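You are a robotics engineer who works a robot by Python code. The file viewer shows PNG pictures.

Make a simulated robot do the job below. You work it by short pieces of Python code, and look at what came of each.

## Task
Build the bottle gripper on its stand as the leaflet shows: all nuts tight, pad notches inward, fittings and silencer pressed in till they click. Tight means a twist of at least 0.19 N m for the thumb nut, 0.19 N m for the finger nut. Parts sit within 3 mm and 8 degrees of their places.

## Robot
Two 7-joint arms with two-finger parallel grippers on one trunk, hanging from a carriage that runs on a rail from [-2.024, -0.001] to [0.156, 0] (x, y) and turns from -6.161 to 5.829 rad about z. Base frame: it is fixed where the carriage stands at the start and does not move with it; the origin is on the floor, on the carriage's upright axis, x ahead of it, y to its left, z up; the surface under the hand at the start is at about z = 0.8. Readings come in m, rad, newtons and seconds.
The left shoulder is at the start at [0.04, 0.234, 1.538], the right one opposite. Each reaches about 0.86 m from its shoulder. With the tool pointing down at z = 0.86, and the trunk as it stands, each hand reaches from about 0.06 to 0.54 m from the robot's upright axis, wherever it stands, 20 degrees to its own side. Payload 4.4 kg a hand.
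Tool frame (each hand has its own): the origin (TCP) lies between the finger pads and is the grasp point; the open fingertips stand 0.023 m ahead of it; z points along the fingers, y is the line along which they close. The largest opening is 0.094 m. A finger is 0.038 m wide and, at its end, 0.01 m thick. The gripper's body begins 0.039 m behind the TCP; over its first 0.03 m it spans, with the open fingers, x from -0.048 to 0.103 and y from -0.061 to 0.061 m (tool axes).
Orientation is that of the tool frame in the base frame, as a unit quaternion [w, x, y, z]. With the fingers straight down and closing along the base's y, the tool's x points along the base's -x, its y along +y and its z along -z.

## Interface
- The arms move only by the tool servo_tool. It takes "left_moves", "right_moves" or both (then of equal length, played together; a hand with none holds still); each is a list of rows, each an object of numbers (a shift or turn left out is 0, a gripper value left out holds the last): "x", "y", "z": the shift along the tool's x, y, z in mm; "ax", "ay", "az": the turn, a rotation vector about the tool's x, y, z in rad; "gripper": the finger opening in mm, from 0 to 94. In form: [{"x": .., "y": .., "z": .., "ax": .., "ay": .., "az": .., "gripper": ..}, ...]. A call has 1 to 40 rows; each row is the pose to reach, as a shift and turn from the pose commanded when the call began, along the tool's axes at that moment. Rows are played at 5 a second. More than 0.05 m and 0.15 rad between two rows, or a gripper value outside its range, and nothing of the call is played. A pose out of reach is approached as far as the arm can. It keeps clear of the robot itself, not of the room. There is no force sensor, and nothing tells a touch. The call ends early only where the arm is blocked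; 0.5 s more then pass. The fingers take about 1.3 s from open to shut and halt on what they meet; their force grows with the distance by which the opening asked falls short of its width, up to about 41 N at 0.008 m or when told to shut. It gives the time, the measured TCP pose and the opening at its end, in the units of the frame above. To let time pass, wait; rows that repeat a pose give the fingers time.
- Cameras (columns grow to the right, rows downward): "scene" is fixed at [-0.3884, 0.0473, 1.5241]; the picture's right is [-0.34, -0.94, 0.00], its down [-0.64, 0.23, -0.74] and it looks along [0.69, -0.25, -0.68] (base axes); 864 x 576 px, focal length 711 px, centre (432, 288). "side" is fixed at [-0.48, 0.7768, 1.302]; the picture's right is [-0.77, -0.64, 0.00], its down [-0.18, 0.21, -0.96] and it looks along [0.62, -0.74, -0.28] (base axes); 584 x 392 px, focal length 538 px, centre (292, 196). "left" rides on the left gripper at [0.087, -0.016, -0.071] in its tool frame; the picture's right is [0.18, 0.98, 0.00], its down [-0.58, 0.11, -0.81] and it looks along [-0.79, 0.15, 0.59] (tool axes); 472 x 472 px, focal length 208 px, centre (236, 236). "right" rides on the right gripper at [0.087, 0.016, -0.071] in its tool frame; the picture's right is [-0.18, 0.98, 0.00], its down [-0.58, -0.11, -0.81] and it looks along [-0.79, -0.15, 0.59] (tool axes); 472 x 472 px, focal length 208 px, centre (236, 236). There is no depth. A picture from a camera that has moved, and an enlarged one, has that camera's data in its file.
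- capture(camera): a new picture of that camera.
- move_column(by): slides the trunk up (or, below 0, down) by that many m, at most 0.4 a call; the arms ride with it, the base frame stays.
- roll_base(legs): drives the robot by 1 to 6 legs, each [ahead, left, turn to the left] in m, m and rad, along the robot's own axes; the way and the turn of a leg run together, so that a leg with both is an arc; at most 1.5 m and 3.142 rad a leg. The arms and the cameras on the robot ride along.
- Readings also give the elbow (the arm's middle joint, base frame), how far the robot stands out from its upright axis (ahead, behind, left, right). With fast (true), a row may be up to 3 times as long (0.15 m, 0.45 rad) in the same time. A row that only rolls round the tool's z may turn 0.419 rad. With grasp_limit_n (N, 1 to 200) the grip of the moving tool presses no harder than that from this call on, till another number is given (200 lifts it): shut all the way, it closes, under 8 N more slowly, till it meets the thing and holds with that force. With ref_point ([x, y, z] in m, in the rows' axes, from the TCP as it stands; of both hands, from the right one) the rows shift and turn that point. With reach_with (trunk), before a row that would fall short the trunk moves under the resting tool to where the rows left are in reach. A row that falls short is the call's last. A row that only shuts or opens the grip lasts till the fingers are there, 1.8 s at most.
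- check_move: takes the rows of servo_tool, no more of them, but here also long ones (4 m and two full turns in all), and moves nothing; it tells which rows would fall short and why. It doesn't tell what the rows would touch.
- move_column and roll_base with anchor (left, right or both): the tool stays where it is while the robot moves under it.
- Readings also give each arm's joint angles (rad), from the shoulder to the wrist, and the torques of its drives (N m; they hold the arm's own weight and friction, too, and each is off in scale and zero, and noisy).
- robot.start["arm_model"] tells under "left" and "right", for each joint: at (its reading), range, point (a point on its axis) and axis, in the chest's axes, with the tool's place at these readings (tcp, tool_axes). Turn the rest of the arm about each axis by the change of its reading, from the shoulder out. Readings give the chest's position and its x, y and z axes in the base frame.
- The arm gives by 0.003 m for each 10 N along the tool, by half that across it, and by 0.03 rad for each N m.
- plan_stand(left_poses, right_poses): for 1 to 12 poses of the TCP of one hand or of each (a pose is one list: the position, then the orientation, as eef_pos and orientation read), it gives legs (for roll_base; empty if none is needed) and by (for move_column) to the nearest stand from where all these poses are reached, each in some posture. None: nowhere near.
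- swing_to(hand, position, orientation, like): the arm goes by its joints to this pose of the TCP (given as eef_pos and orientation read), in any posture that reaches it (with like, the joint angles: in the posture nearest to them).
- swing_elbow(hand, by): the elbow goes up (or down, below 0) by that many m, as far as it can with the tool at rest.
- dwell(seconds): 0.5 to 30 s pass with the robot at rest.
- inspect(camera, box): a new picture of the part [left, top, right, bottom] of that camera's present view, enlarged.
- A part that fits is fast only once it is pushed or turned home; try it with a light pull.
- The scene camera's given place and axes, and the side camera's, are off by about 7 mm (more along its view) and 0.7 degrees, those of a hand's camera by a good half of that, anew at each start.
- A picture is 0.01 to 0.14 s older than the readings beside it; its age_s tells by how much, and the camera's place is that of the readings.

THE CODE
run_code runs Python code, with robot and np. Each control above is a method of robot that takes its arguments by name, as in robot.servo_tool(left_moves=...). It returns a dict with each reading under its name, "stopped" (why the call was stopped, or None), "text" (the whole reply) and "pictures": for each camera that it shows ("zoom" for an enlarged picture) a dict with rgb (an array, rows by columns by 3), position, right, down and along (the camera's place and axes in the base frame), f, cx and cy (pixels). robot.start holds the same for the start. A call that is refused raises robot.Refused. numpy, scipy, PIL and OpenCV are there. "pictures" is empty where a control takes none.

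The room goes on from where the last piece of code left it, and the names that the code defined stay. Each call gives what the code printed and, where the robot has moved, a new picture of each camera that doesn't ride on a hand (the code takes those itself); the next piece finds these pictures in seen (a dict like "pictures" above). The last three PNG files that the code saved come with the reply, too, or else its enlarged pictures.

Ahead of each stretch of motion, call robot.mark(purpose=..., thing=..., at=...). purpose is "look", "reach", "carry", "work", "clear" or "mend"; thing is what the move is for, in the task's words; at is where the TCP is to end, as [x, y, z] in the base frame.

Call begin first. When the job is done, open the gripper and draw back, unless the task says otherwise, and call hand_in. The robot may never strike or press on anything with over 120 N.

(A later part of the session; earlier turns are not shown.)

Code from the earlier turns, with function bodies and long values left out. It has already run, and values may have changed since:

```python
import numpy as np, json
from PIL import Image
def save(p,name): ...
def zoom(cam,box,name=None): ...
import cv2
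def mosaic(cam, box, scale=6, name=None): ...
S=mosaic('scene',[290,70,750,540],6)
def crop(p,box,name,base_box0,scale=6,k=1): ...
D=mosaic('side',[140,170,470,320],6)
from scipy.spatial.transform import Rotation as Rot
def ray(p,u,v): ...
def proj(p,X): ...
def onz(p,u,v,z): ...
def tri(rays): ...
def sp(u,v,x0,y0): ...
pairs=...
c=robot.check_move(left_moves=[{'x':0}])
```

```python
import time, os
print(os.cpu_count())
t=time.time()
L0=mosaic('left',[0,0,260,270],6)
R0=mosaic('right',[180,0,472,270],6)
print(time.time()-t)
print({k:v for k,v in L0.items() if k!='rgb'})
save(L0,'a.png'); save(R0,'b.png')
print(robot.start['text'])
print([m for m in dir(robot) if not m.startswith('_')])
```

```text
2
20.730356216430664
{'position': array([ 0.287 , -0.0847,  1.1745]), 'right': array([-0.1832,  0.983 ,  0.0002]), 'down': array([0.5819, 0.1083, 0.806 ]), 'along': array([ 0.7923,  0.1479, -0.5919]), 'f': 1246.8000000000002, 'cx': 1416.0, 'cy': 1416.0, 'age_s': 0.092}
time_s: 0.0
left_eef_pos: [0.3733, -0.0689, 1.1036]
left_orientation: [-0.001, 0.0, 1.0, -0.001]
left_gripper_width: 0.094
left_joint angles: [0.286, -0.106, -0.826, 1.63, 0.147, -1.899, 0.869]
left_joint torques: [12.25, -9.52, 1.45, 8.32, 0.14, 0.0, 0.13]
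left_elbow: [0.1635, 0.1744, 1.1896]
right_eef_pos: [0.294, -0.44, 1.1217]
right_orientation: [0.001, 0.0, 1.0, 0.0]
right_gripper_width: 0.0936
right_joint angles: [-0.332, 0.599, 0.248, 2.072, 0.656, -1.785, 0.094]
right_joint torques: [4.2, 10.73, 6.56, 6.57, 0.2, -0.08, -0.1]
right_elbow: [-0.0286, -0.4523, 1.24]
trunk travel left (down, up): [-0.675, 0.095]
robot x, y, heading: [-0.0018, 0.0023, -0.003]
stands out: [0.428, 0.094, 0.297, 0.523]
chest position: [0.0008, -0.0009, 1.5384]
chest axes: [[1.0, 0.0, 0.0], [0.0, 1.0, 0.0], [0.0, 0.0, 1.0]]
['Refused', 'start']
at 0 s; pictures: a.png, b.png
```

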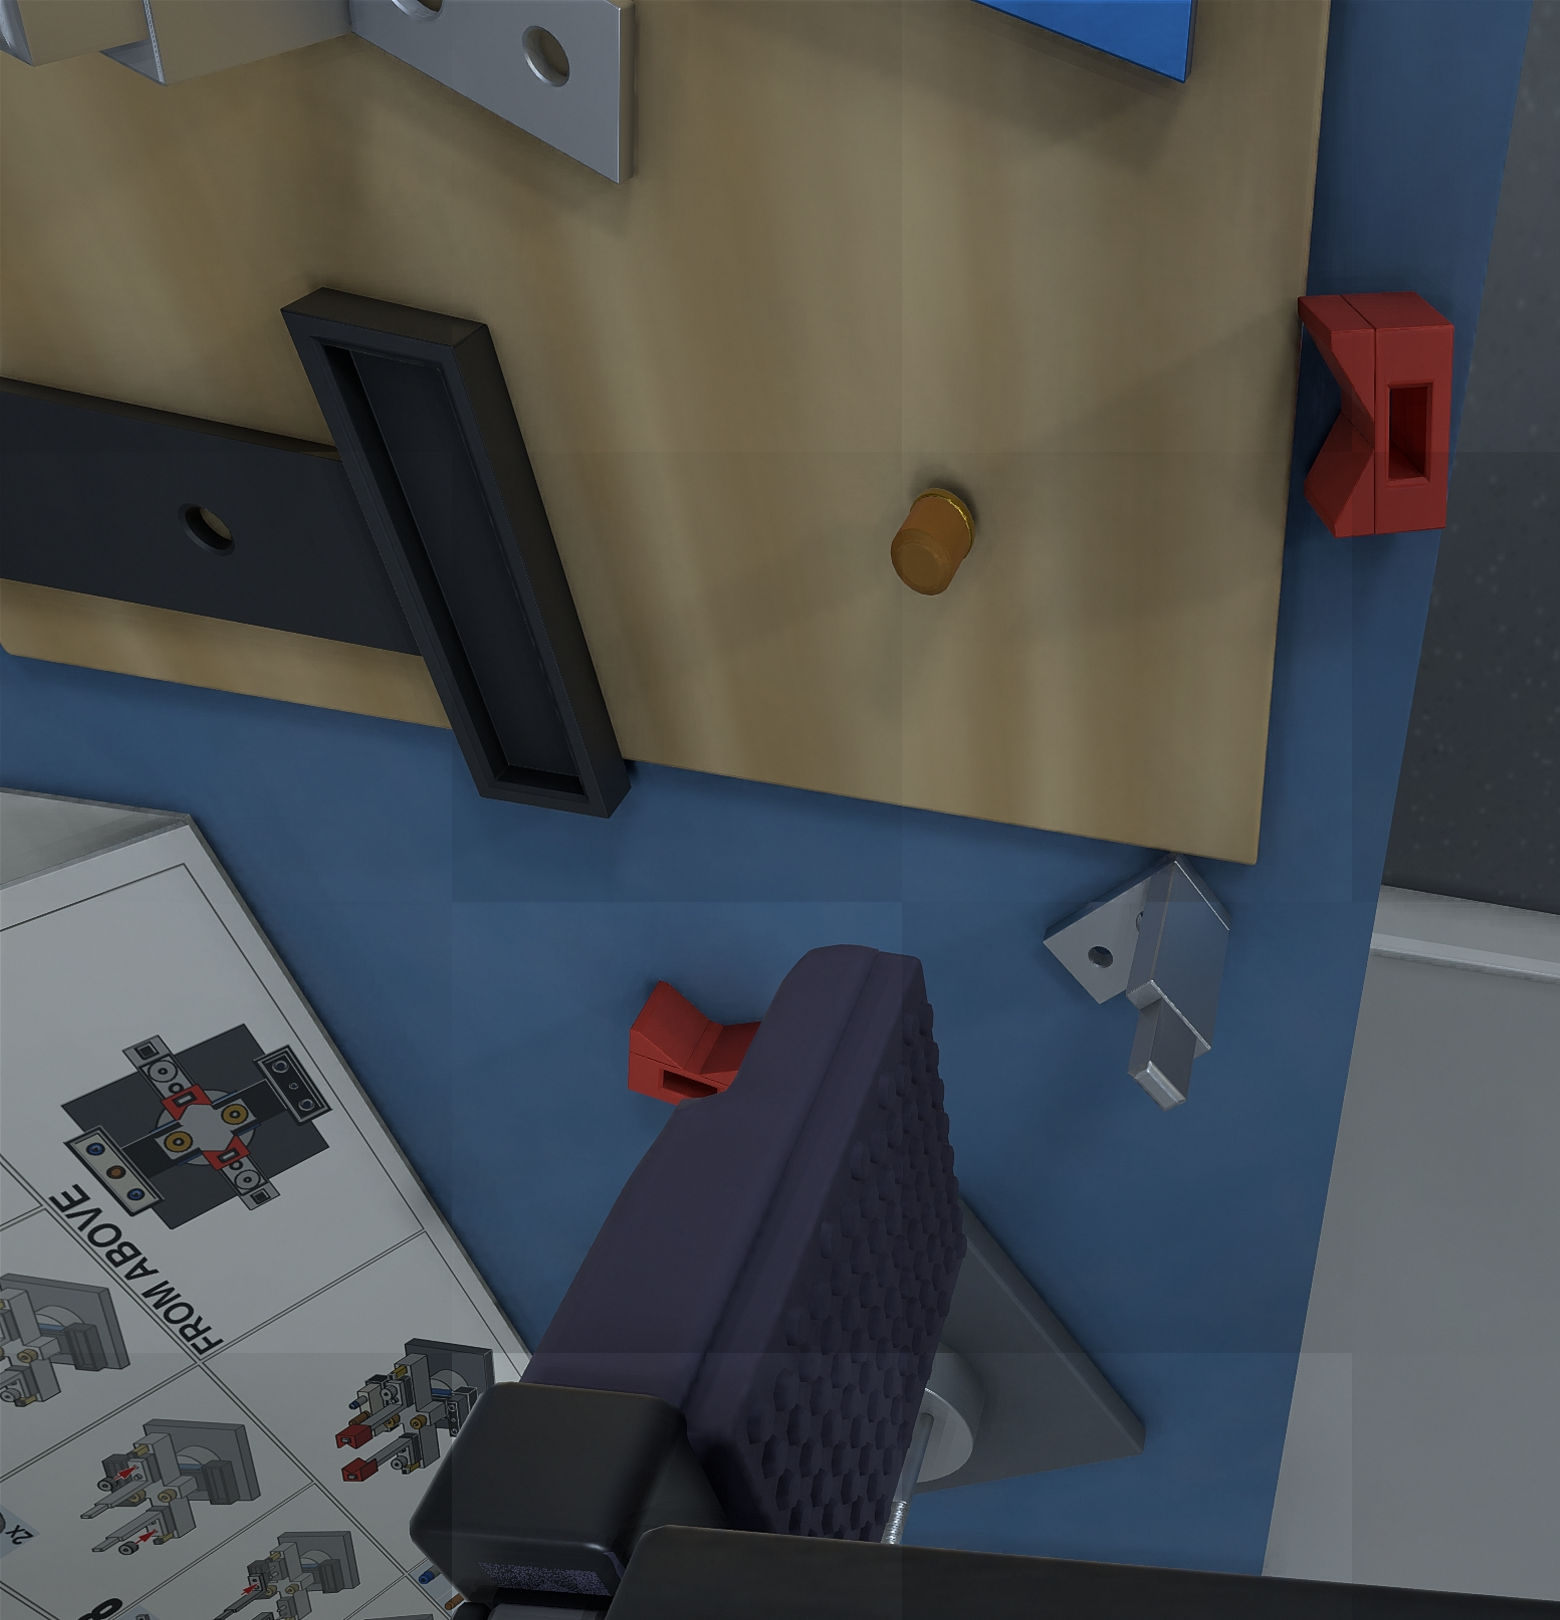

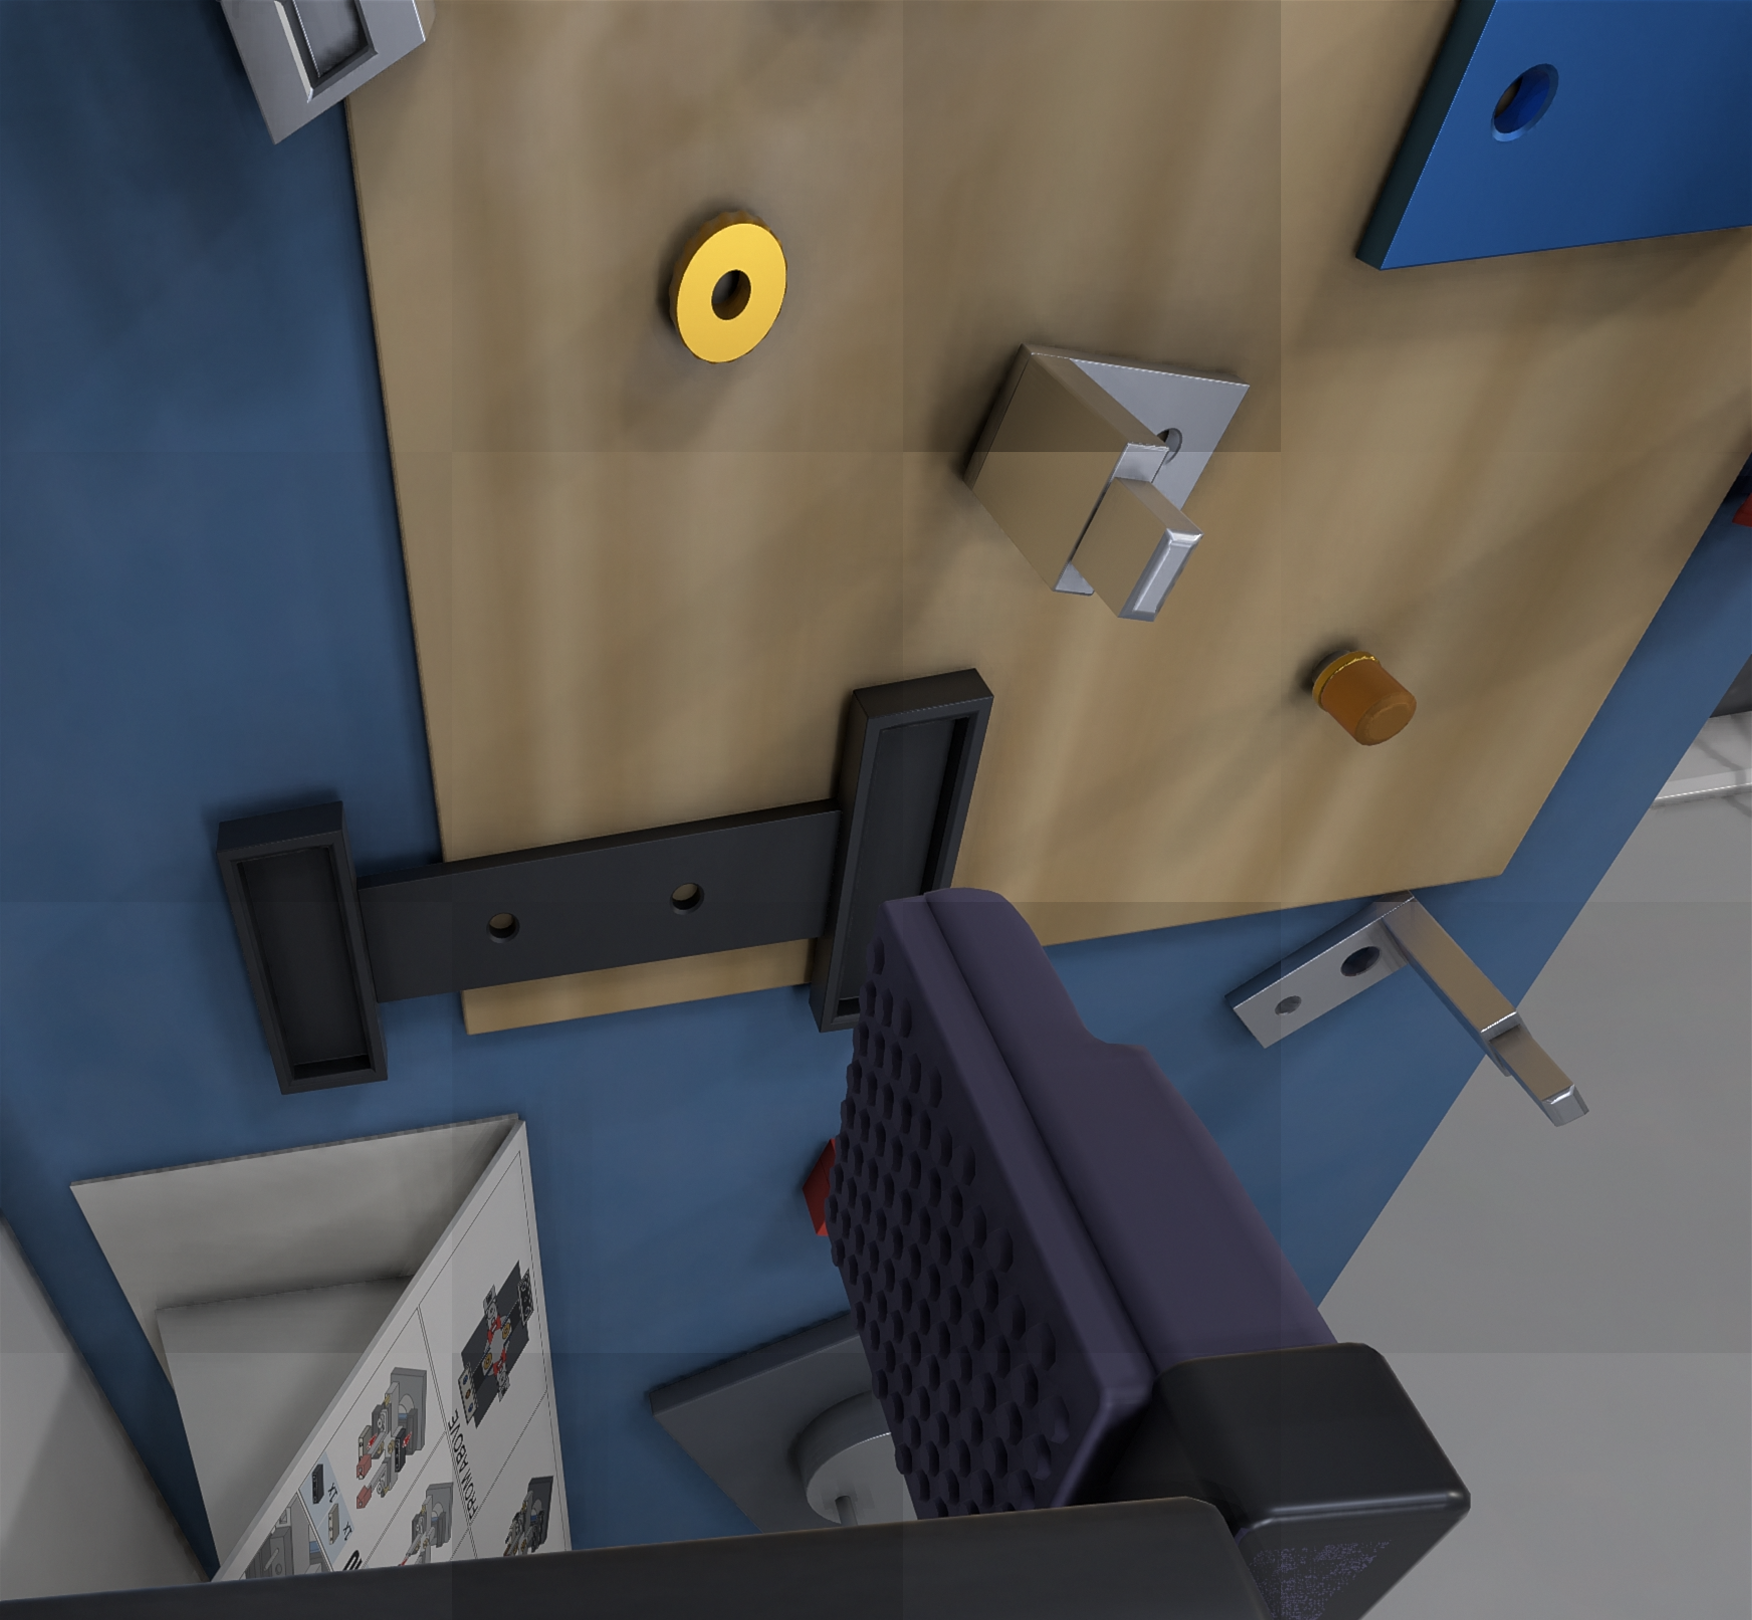

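```python
from scipy.optimize import least_squares
def camT(p):
    T=np.eye(4); R=np.stack([p['right'],p['down'],p['along']],1); U,_,V=np.linalg.svd(R); T[:3,:3]=U@V; T[:3,3]=p['position']; return T
def dT(v):
    T=np.eye(4); T[:3,:3]=Rot.from_rotvec(v[3:6]).as_matrix(); T[:3,3]=v[:3]; return T
def withT(p,T):
    q=dict(p); q['position']=T[:3,3].copy(); q['right'],q['down'],q['along']=T[:3,0].copy(),T[:3,1].copy(),T[:3,2].copy(); return q
def poseT(pos,q):
    T=np.eye(4); T[:3,:3]=Rot.from_quat([q[1],q[2],q[3],q[0]]).as_matrix(); T[:3,3]=pos; return T
def Tq(T):
    q=Rot.from_matrix(T[:3,:3]).as_quat(); return [float(q[3]),float(q[0]),float(q[1]),float(q[2])]
inv=np.linalg.inv
PICS={'S':('scene',S),'D':('side',D),'L0':('left',L0),'R0':('right',R0)}
OBS=[]
def ob(pic,d,sig=1.5):
    for k,uv in d.items(): OBS.append((pic,k,np.array(uv,float),sig))
for k,(a,b) in pairs.items():
    if k in('leaf_c',): continue
    s=3 if ('_s' in k or 'top' in k or k=='sil' or 'cor' in k or 'board' in k) else 1.5
    ob('S',{k:a},s); ob('D',{k:b},s)
ob('S',{k:sp(*v,410,170) for k,v in dict(lt1=(160,239),lt2=(275,217),lt4=(295,473),st1=(781,130),st2=(907,107),st3=(1062,295),st4=(932,323),brk_h2=(699,283),board_c3=(681,205),f1a=(192,612),f1b=(196,684)).items()})
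ob('S',dict(f2_h1=(379,916),f2a=(365,880),f2b=(447,910)))
ob('S',{k:sp(*v,310,240) for k,v in dict(bl1=(390,377),bl2=(752,318),bl3=(803,455),bl4=(429,519)).items()})
ob('S',{k:sp(*v,540,250) for k,v in dict(bo1=(291,213),bo2=(388,172),bo3=(1162,797),bo4=(1066,855)).items()})
ob('D',dict(lt1=(722,313),lt2=(770,297),lt3=(943,345),lt4=(896,365),st3=(1179,247),st4=(1133,265),bl1=(778,513),bl2=(935,457),bl3=(1021,487),bl4=(864,546),f1a=(894,425),f1b=(929,443),bo1=(1360,328)))
ob('L0',dict(fing_h1=(546,56),f1a=(619,181),f1b=(620,8),bl1=(1185,82),brk_h1=(208,528),lt3=(281,310),lt4=(458,347),lt1=(609,818),lt2=(481,797),f2_h1=(1100,956),f2b=(1043,942),f2a=(1101,1003)))
ob('L0',dict(sil=(924,563),board_c1=(1256,864),stand_cor_left=(1143,1452)),3)
ob('R0',dict(nutb1=(731,294),blue_h2=(1525,102),bl2=(1382,268),brk_h1=(686,898),brk_h2=(503,927),lt3=(868,723),lt4=(993,695),lt2=(822,1031),st3=(218,854),st4=(344,831),st1=(387,1079),st2=(283,1094),f2_h1=(1288,1005),f2b=(1234,1005),f2a=(1266,1048),f1b=(1249,385),bo2=(275,143),bo1=(425,40)))
ob('R0',dict(sil=(1390,720),board_c1=(1501,875),board_c3=(469,1035),stand_cor_right=(651,1412)),3)
SAMEZ=[['board_c1','board_c2','board_c3'],['stand_cor_near','stand_cor_left','stand_cor_right'],['bl1','bl2','bl3','bl4','blue_h1','blue_h2'],['nutb1','nutb2'],['nuts1','nuts2'],['lt1','lt2','lt3','lt4','st1','st2','st3','st4'],['brk_h1','brk_h2'],['wood_h1','wood_h5'],['fing_h1','fing_h2','f1a','f1b'],['f2_h1','f2a','f2b'],['white_h1','white_h3']]
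CAL={c:np.zeros(6) for c in('scene','side','left','right')}
PTS={}; PCOR={}
def runBA(verbose=True,sp_=0.0006,sr_=0.0015,extra=None):
    from scipy.sparse import lil_matrix
    cnt={}
    for o in OBS: cnt[o[1]]=cnt.get(o[1],0)+1
    names=[k for k in cnt if cnt[k]>1]
    obs=[o for o in OBS if cnt[o[1]]>1]
    for k in names:
        if k not in PTS: PTS[k]=tri([ray(PICS[o[0]][1],*o[2]) for o in obs if o[1]==k])[0]
    cams=list(CAL); hp=[k for k in PICS if PICS[k][0] in('left','right') and any(o[0]==k for o in obs)]
    x0=np.concatenate([CAL[c] for c in cams]+[PCOR.get(h,np.zeros(6)) for h in hp]+[PTS[k] for k in names])
    ip={k:i for i,k in enumerate(names)}; n0=24+6*len(hp)
    by={pk:[o for o in obs if o[0]==pk] for pk in PICS}; by={k:v for k,v in by.items() if v}
    T0={k:camT(PICS[k][1]) for k in by}
    arr={k:(np.array([ip[o[1]] for o in v]),np.array([o[2] for o in v]),np.array([o[3] for o in v])) for k,v in by.items()}
    def res(x,det=False):
        P=x[n0:].reshape(-1,3); r=[]; dd={}
        for k in by:
            c,p=PICS[k]; T=T0[k]
            if k in hp: i=24+6*hp.index(k); T=T@dT(x[i:i+6])
            i=6*cams.index(c); T=T@dT(x[i:i+6])
            e=proj(withT(p,T),P[arr[k][0]])-arr[k][1]; dd[k]=e
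            e=e/arr[k][2][:,None]; n=np.linalg.norm(e,axis=1,keepdims=True); e=e*np.sqrt(np.log1p(n**2/9)*9/(n**2+1e-12)+1e-12)
            r.append(e.ravel())
        if det: return dd
        for j,c in enumerate(cams):
            s=np.array([.004,.004,.008,.007,.007,.007])*(1 if j<2 else .55); r.append(x[6*j:6*j+6]/s)
        for j in range(len(hp)): r.append(x[24+6*j:30+6*j]/np.array([sp_]*3+[sr_]*3))
        for g in SAMEZ:
            z=np.array([P[ip[k],2] for k in g if k in ip])
            if len(z)>1: r.append((z-z.mean())/0.0002)
        if extra: r.append(extra({c:x[6*j:6*j+6] for j,c in enumerate(cams)},{k:P[ip[k]] for k in names}))
        return np.concatenate(r)
    s=least_squares(res,x0,x_scale=1e-3,method='lm')
    x=s.x; C=np.sqrt(np.diag(inv(s.jac.T@s.jac)))
    for j,c in enumerate(cams): CAL[c]=x[6*j:6*j+6].copy(); print(c,np.round(CAL[c]*1e3,2),'+-',np.round(C[6*j:6*j+6]*1e3,2))
    for j,h in enumerate(hp):
        PCOR[h]=x[24+6*j:30+6*j].copy()
        if verbose: print(h,np.round(PCOR[h]*1e3,2))
    for k in names: PTS[k]=x[n0+3*ip[k]:n0+3*ip[k]+3].copy()
    dd=res(x,True)
    for k in by:
        print(k,'rms',np.round(np.sqrt((dd[k]**2).mean()),2),[(o[1],np.round(e,1).tolist()) for o,e in zip(by[k],dd[k]) if np.linalg.norm(e)>2.5*o[3]])
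runBA()
for k,v in PTS.items(): print(k,v)
```

```text
scene [ -0.04   2.95  -4.23   2.18  -6.09 -11.39] +- [2.14 2.28 3.92 2.12 2.13 1.92]
side [-0.66 -3.1   4.36  4.96  4.84 -1.17] +- [2.8  2.75 5.85 1.82 2.13 1.86]
left [ 0.85 -0.62 -2.    0.68  2.51  1.89] +- [1.72 1.71 2.79 2.95 2.72 2.69]
right [-0.45  0.62  4.52 -0.09 -4.15  0.64] +- [1.85 1.71 2.85 2.85 2.8  2.45]
L0 [ 0.06 -0.05 -0.04  0.1   0.38  0.29]
R0 [-0.03  0.05  0.08 -0.01 -0.63  0.1 ]
S rms 0.45 []
D rms 0.57 []
L0 rms 0.86 []
R0 rms 1.02 []
stud_far_top [ 0.7993 -0.271   0.9077]
stand_cor_near [ 0.6651 -0.2054  0.8137]
stand_cor_left [ 0.8231 -0.1235  0.8137]
stand_cor_right [ 0.7436 -0.3636  0.8137]
blue_h1 [ 0.3089 -0.1325  0.8167]
blue_h2 [ 0.3031 -0.1923  0.8167]
wood_h1 [ 0.2378 -0.1235  0.8165]
wood_h5 [ 0.1012 -0.1239  0.8165]
nutb1 [ 0.3031 -0.3529  0.8186]
nutb2 [ 0.2471 -0.328   0.8185]
nuts1 [ 0.0652 -0.3412  0.8188]
nuts2 [ 0.0309 -0.1021  0.8188]
white_h1 [ 0.0504 -0.2392  0.8346]
white_h3 [-0.0001 -0.2819  0.8346]
body_h1 [ 0.1339 -0.4343  0.8348]
body_h2 [ 0.1488 -0.4909  0.8293]
jaw_h1 [ 0.1961 -0.4498  0.8449]
jaw_h2 [ 0.0873 -0.4786  0.8424]
jaw_s1 [ 0.2188 -0.4462  0.8665]
jaw_s2 [ 0.066  -0.4879  0.862 ]
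brk_h1 [ 0.4571 -0.3565  0.8122]
fing_h1 [ 0.3548 -0.2443  0.8125]
fing_h2 [ 0.348  -0.2661  0.8125]
pin1 [ 0.1427 -0.2423  0.8252]
pin2 [-0.005  -0.0843  0.8176]
fit1 [ 0.0988 -0.2387  0.8322]
fit2 [ 0.1953 -0.0615  0.8252]
sil [ 0.4218 -0.1758  0.8386]
board_c1 [ 0.5027 -0.093   0.8042]
board_c2 [ 0.0027 -0.4338  0.8042]
lt1 [ 0.5118 -0.2771  0.8221]
lt2 [ 0.5113 -0.3105  0.8221]
lt4 [ 0.4039 -0.2758  0.822 ]
st1 [ 0.5037 -0.4633  0.8221]
st2 [ 0.5028 -0.5026  0.8221]
st3 [ 0.4081 -0.5018  0.8221]
st4 [ 0.4081 -0.4622  0.8221]
brk_h2 [ 0.4564 -0.4165  0.8122]
board_c3 [ 0.5022 -0.4326  0.8042]
f1a [ 0.3712 -0.236   0.8124]
f1b [ 0.3452 -0.2279  0.8125]
f2_h1 [ 0.5441 -0.1411  0.8051]
f2a [ 0.5625 -0.1415  0.805 ]
f2b [ 0.5414 -0.1597  0.805 ]
bl1 [ 0.3345 -0.12    0.8166]
bl2 [ 0.3261 -0.2092  0.8166]
bl3 [ 0.2771 -0.2048  0.8167]
bl4 [ 0.2853 -0.1155  0.8167]
bo1 [ 0.2493 -0.4165  0.8363]
bo2 [ 0.258  -0.4483  0.833 ]
lt3 [ 0.4041 -0.31    0.8221]
at 0 s; pictures: none, as the robot has not moved
```

```python
def cal(name):
    c,p=PICS[name]; T=camT(p)@dT(PCOR.get(name,np.zeros(6)))@dT(CAL[c]); return withT(p,T)
def T3(**kw):
    X,e=tri([ray(cal(k),*v) for k,v in kw.items()]); return X,np.round(np.array(e)*1e3,2)
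Sc,Dc=cal('S'),cal('D')
print('f1 tip',T3(S=sp(415,353,410,170),D=(1010,209),R0=(1160,578)))
print('f2 tip',T3(S=sp(272,710,290,70),D=(442,238),R0=(1567,1106),L0=(1157,1086)))
print('f2 shoulder',T3(S=sp(229,798,290,70),D=(412,305),L0=(1210,1047)))
print('f2 shoulder2',T3(S=sp(314,829,290,70),D=(478,306),L0=(1153,981)))
print('stud far base',T3(S=sp(564,292,290,70),D=(308,168)))
zb=T3(S=sp(564,292,290,70),D=(308,168))[0][2]
print('near stud base',onz(Dc,261,200,zb))
def show(p,box,k=1,name='a.png',pts=None,segs=None,grid=0):
    x0,y0,x1,y1=[int(b) for b in box]
    a=np.ascontiguousarray(p['rgb'][y0:y1,x0:x1]).copy()
    if k!=1: a=cv2.resize(a,None,fx=k,fy=k,interpolation=cv2.INTER_CUBIC)
    Image.fromarray(a).save(name)
# leaflet, walls
def m1p(u,v): return ((u/6+420-290)*6,(v/6+20-70)*6)
def m2p(u,v): return ((u/6+190-140)*6,(v/6+115-170)*6)
print('leaf bottom near',T3(S=m1p(503,1037),D=m2p(554,603)))
print('leaf bottom far',T3(S=m1p(22,412),D=m2p(16,470)))
print('leaf grid 5 top',T3(S=m1p(866,78),D=m2p(578,96)))
print('leaf grid br',T3(S=m1p(496,994),D=m2p(541,583)))
print('leaf grid mid',T3(S=m1p(290,727),D=m2p(315,527)))
print('foot corner',T3(S=m1p(1069,921),D=m2p(772,524)))
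a=T3(S=m1p(866,78),D=m2p(578,96))[0];b=T3(S=m1p(496,994),D=m2p(541,583))[0];c=T3(S=m1p(290,727),D=m2p(315,527))[0]
n=np.cross(a-b,c-b);n/=np.linalg.norm(n);print(n)
def onplane(p,u,v,X,n):
    o,d=ray(p,u,v); return o+d*((X-o)@n)/(d@n)
LEAF=(b,n)
print('leaf top near',onplane(Dc,*m2p(736,60),b,n))
def base_px(c,u,v):
    p=robot.start['pictures'][c]; return withT(p,camT(p)@dT(CAL[c])),u,v
print('table back corner',onz(*base_px('scene',423,88),0.798),'front edge',onz(*base_px('scene',272,150),0.798),onz(*base_px('scene',415,570),0.798),'back edge',onz(*base_px('scene',830,392),0.798), 'far edge',onz(*base_px('scene',290,108),0.798))
print('boxes',tri([ray(*base_px('scene',805,495)),ray(*base_px('side',519,248))]),tri([ray(*base_px('scene',847,448)),ray(*base_px('side',527,213))]))
```

```text
f1 tip (array([ 0.3433, -0.281 ,  0.9045]), array([0.2 , 0.62, 0.57]))
f2 tip (array([ 0.5188, -0.1124,  0.8966]), array([0.34, 0.41, 0.1 , 0.55]))
f2 shoulder (array([ 0.5252, -0.0999,  0.868 ]), array([0.24, 0.73, 0.49]))
f2 shoulder2 (array([ 0.5045, -0.1176,  0.868 ]), array([0.3 , 0.35, 0.64]))
stud far base (array([ 0.7983, -0.2703,  0.8418]), array([0.2, 0.2]))
near stud base [ 0.7713 -0.217   0.8418]
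leaf bottom near (array([ 0.5496, -0.4166,  0.8001]), array([0.06, 0.06]))
leaf bottom far (array([ 0.9589, -0.4064,  0.8022]), array([2.92, 2.92]))
leaf grid 5 top (array([ 0.6467, -0.5511,  1.0335]), array([1.07, 1.07]))
leaf grid br (array([ 0.5597, -0.4181,  0.8084]), array([0.01, 0.01]))
leaf grid mid (array([ 0.7193, -0.4152,  0.8088]), array([0.22, 0.22]))
foot corner (array([ 0.5537, -0.6073,  0.7982]), array([0.55, 0.55]))
[-0.0168  0.8579  0.5135]
leaf top near [ 0.5542 -0.5691  1.0606]
table back corner [ 0.9761 -0.4093  0.798 ] front edge [ 0.8274 -0.0532  0.798 ] [-0.0544 -0.053   0.798 ] back edge [-0.0028 -0.642   0.798 ] far edge [ 0.9803 -0.1171  0.798 ]
boxes (array([-0.1348, -0.4658,  0.8499]), [np.float64(0.0011234479486814648), np.float64(0.0011234479486815375)]) (array([-0.1383, -0.4782,  0.9332]), [np.float64(0.00014604770781112658), np.float64(0.00014604770781113485)])
at 0 s; pictures: none, as the robot has not moved
```

```python
G1=mosaic('scene',[560,0,710,130],6,'a.png')
G2=mosaic('side',[325,30,415,140],6,'b.png')
G3=mosaic('scene',[240,40,390,160],6,'c.png')
```

```text
at 0 s; pictures: a.png, b.png, c.png
```

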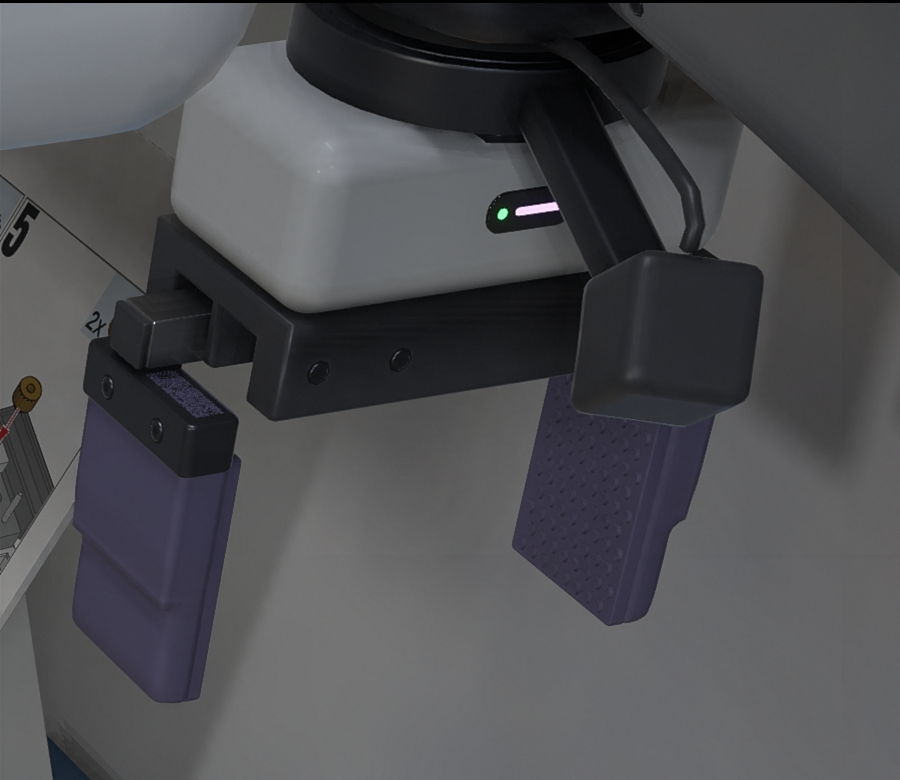

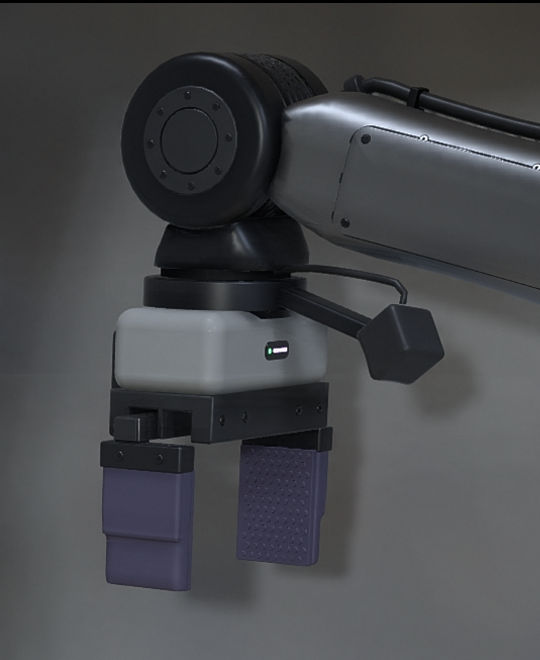

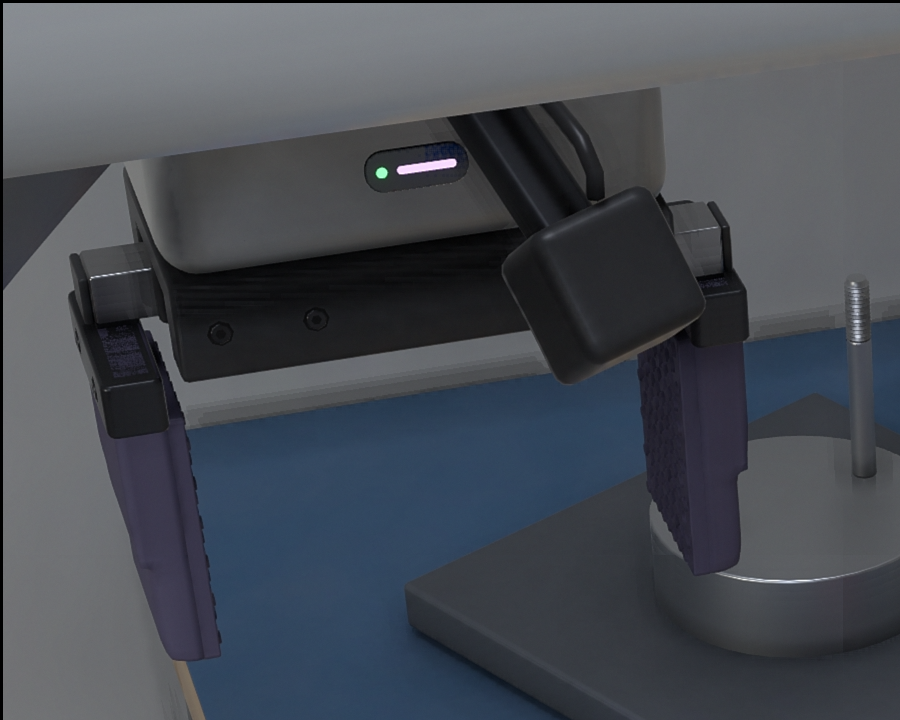

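```python
def fx(c,p): return withT(p,camT(p)@dT(CAL[c]))
g1,g2=fx('scene',G1),fx('side',G2)
TR=np.eye(4);TR[:3,:3]=np.diag([-1,1,-1]);TR[:3,3]=[0.2935,-0.44,1.1225]
for n,a,b in [('rail near corner bottom',(276,420),(208,443)),('rail near corner top',(293,323),(208,402)),('rail far corner top',(160,215),(112,391)),('screw1',(318,372),(222,420)),('screw2',(400,360),(245,417)),('led',(502,214),(269,351)),('fing screw1',(108,385),(120,455)),('fing screw2',(157,430),(160,458)),('pad tip far',(513,547),(237,558)),('pad tip near',(610,625),(311,566)),('cam corner',(645,256),(398,308))]:
    X,e=tri([ray(g1,*a),ray(g2,*b)]); print(n,np.round((inv(TR)@np.r_[X,1])[:3]*1e3,1),np.round(e[0]*1e3,2))
AM=robot.start['arm_model']
def fk(hand,q,full=False):
    m=AM[hand]; T=np.eye(4); pts=[];axs=[]
    for i in range(7):
        a=np.array(m['axis'][i]);a=a/np.linalg.norm(a);p=np.array(m['point'][i])
        pts.append(T[:3,:3]@p+T[:3,3]);axs.append(T[:3,:3]@a)
        R=Rot.from_rotvec(a*(q[i]-m['at'][i])).as_matrix(); A=np.eye(4);A[:3,:3]=R;A[:3,3]=p-R@p; T=T@A
    E=np.eye(4);U,_,V=np.linalg.svd(np.array(m['tool_axes']).T);E[:3,:3]=U@V;E[:3,3]=m['tcp']; T=T@E
    return (T,np.array(pts),np.array(axs)) if full else T
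def chestT(x,y,h,z):
    T=np.eye(4);T[:3,:3]=Rot.from_rotvec([0,0,h]).as_matrix();T[:3,3]=[x,y,z];return T
def ik(hand,Tt,q0,it=60):
    q=np.array(q0,float); rg=np.array(AM[hand]['range'])
    for _ in range(it):
        T,P,A=fk(hand,q,True)
        e=np.r_[Tt[:3,3]-T[:3,3],0.3*Rot.from_matrix(Tt[:3,:3]@T[:3,:3].T).as_rotvec()]
        if np.linalg.norm(e)<1e-5: break
        J=np.r_[np.cross(A,T[:3,3]-P).T,0.3*A.T]
        free=np.ones(7,bool)
        for _2 in range(3):
            Jf=J*free; dq=Jf.T@np.linalg.solve(Jf@Jf.T+1e-4*np.eye(6),e)
            dq*=min(1,0.3/np.abs(dq).max())
            bad=((q+dq<rg[:,0]+.02)&(dq<0))|((q+dq>rg[:,1]-.02)&(dq>0))
            if not bad.any(): break
            free&=~bad
        q=np.clip(q+dq,rg[:,0]+.02,rg[:,1]-.02)
    return q,np.linalg.norm(e)
def down(pos,yaw,tilt=0):
    # yaw: azimuth of tool +x (camera side) in the base frame; tilt>0: hand leans toward its camera side
    T=np.eye(4); T[:3,:3]=Rot.from_rotvec([0,0,yaw]).as_matrix()@Rot.from_rotvec([0,tilt,0]).as_matrix()@np.diag([1.,-1,-1]); T[:3,3]=pos; return T
print(down([0,0,0],np.pi))
for h in('left','right'):
    print(fk(h,np.zeros(7),True))
print(robot.plan_stand(left_poses=[list(p)+Tq(down(p,np.pi)) for p in ([0.785,-0.244,0.87],[0.785,-0.244,1.0],[0.14,-0.46,0.82],[0,-0.085,0.82])])['text'])
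```

```text
rail near corner bottom [ 22.5  44.9 -36.9] 0.6
rail near corner top [ 19.8  42.8 -54.2] 0.06
rail far corner top [-27.2  46.  -56.5] 0.37
screw1 [ 24.9  39.  -46.5] 0.29
screw2 [ 25.3  21.4 -46.4] 0.31
led [ 26.3   6.  -73.3] 0.28
fing screw1 [-10.7  62.3 -31.3] 0.03
fing screw2 [  9.9  62.7 -31.5] 0.18
pad tip far [-19.5 -48.   25.1] 0.25
pad tip near [ 19.3 -47.5  24.6] 0.5
cam corner [ 98.4  27.  -96.4] 1.05
[[-1.  0.  0.  0.]
 [ 0.  1.  0.  0.]
 [ 0.  0. -1.  0.]
 [ 0.  0.  0.  1.]]
(array([[-1.    ,  0.0002,  0.0002,  0.0401],
       [ 0.0002,  1.    , -0.0002,  0.2343],
       [-0.0002, -0.0002, -1.    , -0.8619],
       [ 0.    ,  0.    ,  0.    ,  1.    ]]), array([[ 0.04  ,  0.1614,  0.    ],
       [ 0.04  ,  0.2344,  0.    ],
       [ 0.04  ,  0.2343, -0.1123],
       [ 0.0713,  0.2343, -0.3744],
       [ 0.04  ,  0.2343, -0.4786],
       [ 0.04  ,  0.2343, -0.6999],
       [ 0.04  ,  0.2343, -0.7549]]), array([[ 0.    , -1.    ,  0.    ],
       [ 1.    ,  0.    ,  0.    ],
       [-0.    ,  0.    ,  1.    ],
       [-0.    , -1.    ,  0.    ],
       [-0.0001,  0.0001,  1.    ],
       [-0.0001, -1.    ,  0.0001],
       [-0.0002,  0.0002,  1.    ]]))
(array([[-1.    ,  0.0002, -0.    ,  0.04  ],
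       [ 0.0002,  1.    ,  0.0001, -0.2343],
       [ 0.    ,  0.0001, -1.    , -0.862 ],
       [ 0.    ,  0.    ,  0.    ,  1.    ]]), array([[ 0.04  , -0.1614,  0.    ],
       [ 0.04  , -0.2343,  0.    ],
       [ 0.04  , -0.2343, -0.1124],
       [ 0.0713, -0.2344, -0.3745],
       [ 0.0399, -0.2344, -0.4787],
       [ 0.04  , -0.2343, -0.7   ],
       [ 0.04  , -0.2343, -0.755 ]]), array([[ 0.    , -1.    ,  0.    ],
       [-1.    ,  0.    ,  0.0001],
       [-0.0001, -0.    , -1.    ],
       [-0.    , -1.    ,  0.    ],
       [-0.    ,  0.    , -1.    ],
       [-0.0001, -1.    , -0.0001],
       [-0.    ,  0.0001, -1.    ]]))
legs: [[0.0747, 0.0, 0.0], [0.0, 0.0, -1.571]]
by: -0.3
at 0 s; pictures: scene, side
```

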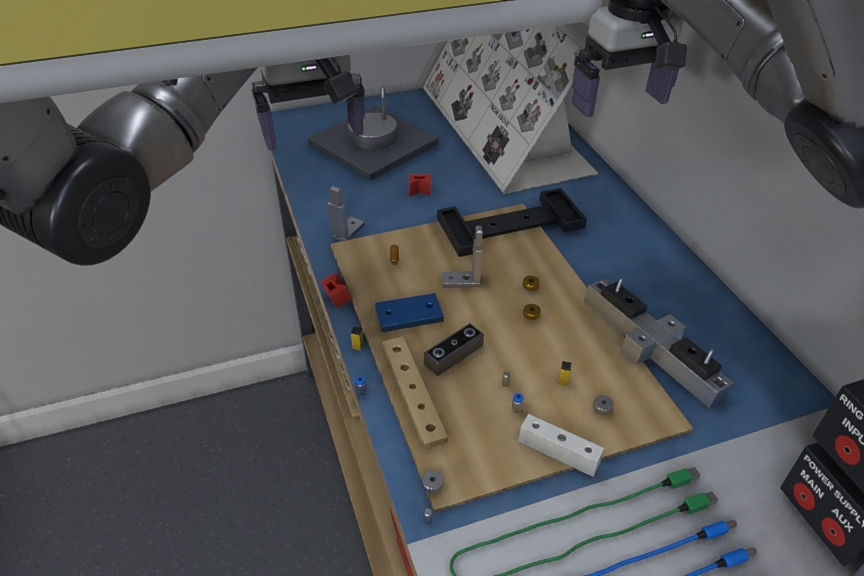

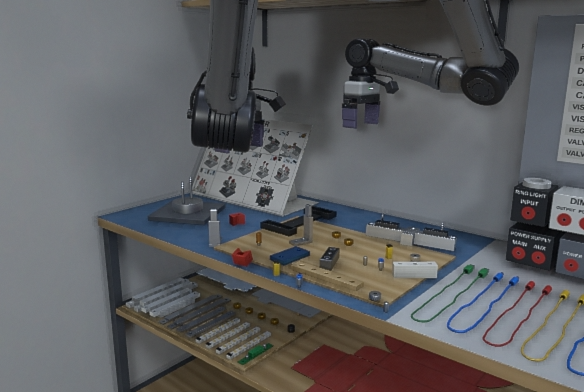

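```python
def Z(z,o,*uv): return np.array([onz(Sc,*sp(*p,*o),z) for p in uv])
def rectinfo(P):
    d=[np.linalg.norm(P[(i+1)%len(P)]-P[i])*1e3 for i in range(len(P))]
    a=[np.degrees(np.arctan2(*(P[(i+1)%len(P)]-P[i])[[1,0]])) for i in range(len(P))]
    return np.round(d,1),np.round(a,1),P.mean(0)
oA,oB,oC,oD,oE=(290,70),(310,240),(540,250),(410,170),(400,350)
print('white',rectinfo(Z(.8346,oE,(771,385),(1224,590),(1185,674),(725,461))), Z(.8346,oE,(816,452),(972,523),(1131,596)))
print('cam top z',T3(S=sp(772,674,*oB),D=(1122,524)),T3(S=sp(957,553,*oB),D=(1156,473)))
print('cam bottom',rectinfo(Z(.8042,oB,(683,746),(765,818),(1039,635))))
print('bracket plate',rectinfo(Z(.8122,oD,(332,307),(820,209),(884,297),(436,391))))
print('long in',rectinfo(Z(.8221,oD,(181,250),(268,232),(383,444),(303,460))))
print('short in',rectinfo(Z(.8221,oD,(805,138),(898,121),(1033,291),(939,311))))
# body plane
P=np.array([PTS['bo1'],PTS['bo2'],PTS['body_h1'],PTS['body_h2']]); 
b4=T3(S=sp(1066,855,*oC),D=(1893,419)); b3=T3(S=sp(1162,797,*oC),D=(1899,400)); print(b4,b3)
P=np.r_[P,[b4[0]]]; c0=P.mean(0); nb=np.linalg.svd(P-c0)[2][2]; nb*=np.sign(nb[2]); print('n',nb,(P-c0)@nb)
cb=(PTS['body_h1']+PTS['body_h2'])/2; ex=PTS['bo1']-b4[0]; ex-=nb*(ex@nb); ex/=np.linalg.norm(ex); Rb=np.stack([ex,np.cross(nb,ex),nb],1)
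def B(h,*uv): return np.round(np.array([(onplane(Sc,*sp(*p,*oC),cb+nb*h,nb)-cb)@Rb for p in uv])*1e3,1).tolist()
print('bar',B(0,(291,213),(388,172),(1162,797),(1066,855)))
print('lugs',B(0,(519,514),(615,596),(697,555),(779,386),(877,463),(703,425)))
print('pocket',B(0,(1036,795),(1071,762),(1126,803),(1086,828),(329,211),(369,188)))
print('jawz',[(PTS[k]-cb)@Rb for k in('jaw_h1','jaw_h2','jaw_s1','jaw_s2')])
print('jaw',B(.012,(379,226),(462,190),(647,338),(560,378),(790,568),(878,522),(1094,696),(1005,744)))
print('bottom',B(-.03,(262,304),(1017,948),(483,605),(577,688)))
print('pad1 z',T3(S=sp(714,627,*oA),D=(535,267)),T3(S=sp(843,625,*oA),D=(594,257)))
print('pad1',Z(.828,oA,(714,627),(843,625),(844,657),(714,659),(722,680),(838,678),(780,660),(745,635),(811,634),(811,656),(745,657)))
print('sensor1',T3(S=sp(1000,90,*oE),D=(1496,451)),'sensor2',T3(S=sp(281,541,*oB),D=(817,546)))
print('s1 bottom',rectinfo(Z(.8042,oE,(951,208),(1005,214))),'s2 bottom',rectinfo(Z(.798,oB,(255,654),(303,662),(319,625))))
```

```text
white (array([95.7, 21.8, 96. , 21.7]), array([-139.8,  131.2,   40.2,  -49.6]), array([ 0.0248, -0.2604,  0.8346])) [[ 0.0505 -0.2392  0.8346]
 [ 0.0252 -0.2607  0.8346]
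 [-0.     -0.2819  0.8346]]
cam top z (array([ 0.2012, -0.17  ,  0.8312]), array([0., 0.])) (array([ 0.2222, -0.2217,  0.8315]), array([0.02, 0.02]))
cam bottom (array([27.8, 84. , 88.5]), array([-158.1,  -68.1,   93.6]), array([ 0.2036, -0.1852,  0.8042]))
bracket plate (array([148. ,  43.3, 133.4,  45.9]), array([-90.7, 178. ,  89.5,  16.5]), array([ 0.4566, -0.3928,  0.8122]))
long in (array([25.7, 97.7, 22.2, 96.9]), array([-89.8, 177.4,  88.5,  -0.5]), array([ 0.4565, -0.2923,  0.8221]))
short in (array([29.1, 85.2, 28.6, 85.9]), array([-91.8, 178.8,  89.6,  -0.9]), array([ 0.4548, -0.4817,  0.8221]))
(array([ 0.0249, -0.4783,  0.8292]), array([0.66, 0.66])) (array([ 0.0345, -0.5095,  0.8262]), array([0.33, 0.33]))
n [-0.0032 -0.0967  0.9953] [-0.0001 -0.0003  0.0005  0.0004 -0.0005]
bar [[116.0, 16.5, 0.0], [115.6, -16.4, 0.0], [-116.3, -15.8, -0.0], [-116.1, 16.6, 0.0]]
lugs [[14.4, 44.3, -0.0], [-14.6, 44.4, 0.0], [-15.0, 17.9, -0.0], [13.8, -43.4, -0.0], [-15.6, -43.4, 0.0], [13.6, -16.5, 0.0]]
pocket [[-101.8, 8.3, 0.0], [-99.5, -6.5, 0.0], [-113.3, -7.3, 0.0], [-113.4, 6.4, 0.0], [112.0, 7.5, 0.0], [113.5, -7.7, 0.0]]
jawz [array([ 0.0565, -0.0012,  0.0114]), array([-0.0561,  0.0001,  0.0121]), array([ 0.08  , -0.0018,  0.0325]), array([-0.0785, -0.0014,  0.0325])]
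jaw [[93.3, 13.6, 12.0], [93.1, -14.5, 12.0], [33.6, -14.3, 12.0], [34.1, 14.6, 12.0], [-34.7, 15.1, 12.0], [-34.9, -14.3, 12.0], [-94.5, -13.8, 12.0], [-93.7, 15.2, 12.0]]
bottom [[116.4, 16.0, -30.0], [-116.3, 16.3, -30.0], [15.0, 43.7, -30.0], [-14.4, 43.9, -30.0]]
pad1 z (array([ 0.6233, -0.2642,  0.8251]), array([0.25, 0.25])) (array([ 0.6206, -0.3029,  0.8205]), array([1.44, 1.44]))
pad1 [[ 0.6187 -0.2629  0.828 ]
 [ 0.6075 -0.2991  0.828 ]
 [ 0.5916 -0.2939  0.828 ]
 [ 0.6028 -0.2578  0.828 ]
 [ 0.5918 -0.2567  0.828 ]
 [ 0.5819 -0.2887  0.828 ]
 [ 0.5961 -0.2758  0.828 ]
 [ 0.6117 -0.2702  0.828 ]
 [ 0.606  -0.2887  0.828 ]
 [ 0.5952 -0.285   0.828 ]
 [ 0.6008 -0.2667  0.828 ]]
sensor1 (array([ 0.1216, -0.3156,  0.8381]), array([0.13, 0.13])) sensor2 (array([ 0.2766, -0.0785,  0.8307]), array([0.45, 0.45]))
s1 bottom (array([11.7, 11.7]), array([-117.3,   62.7]), array([ 0.117 , -0.313 ,  0.8042])) s2 bottom (array([11.5, 12. , 16.8]), array([-121.5,  -32.9,  103.9]), array([ 0.2737, -0.0785,  0.798 ]))
at 0 s; pictures: none, as the robot has not moved
```

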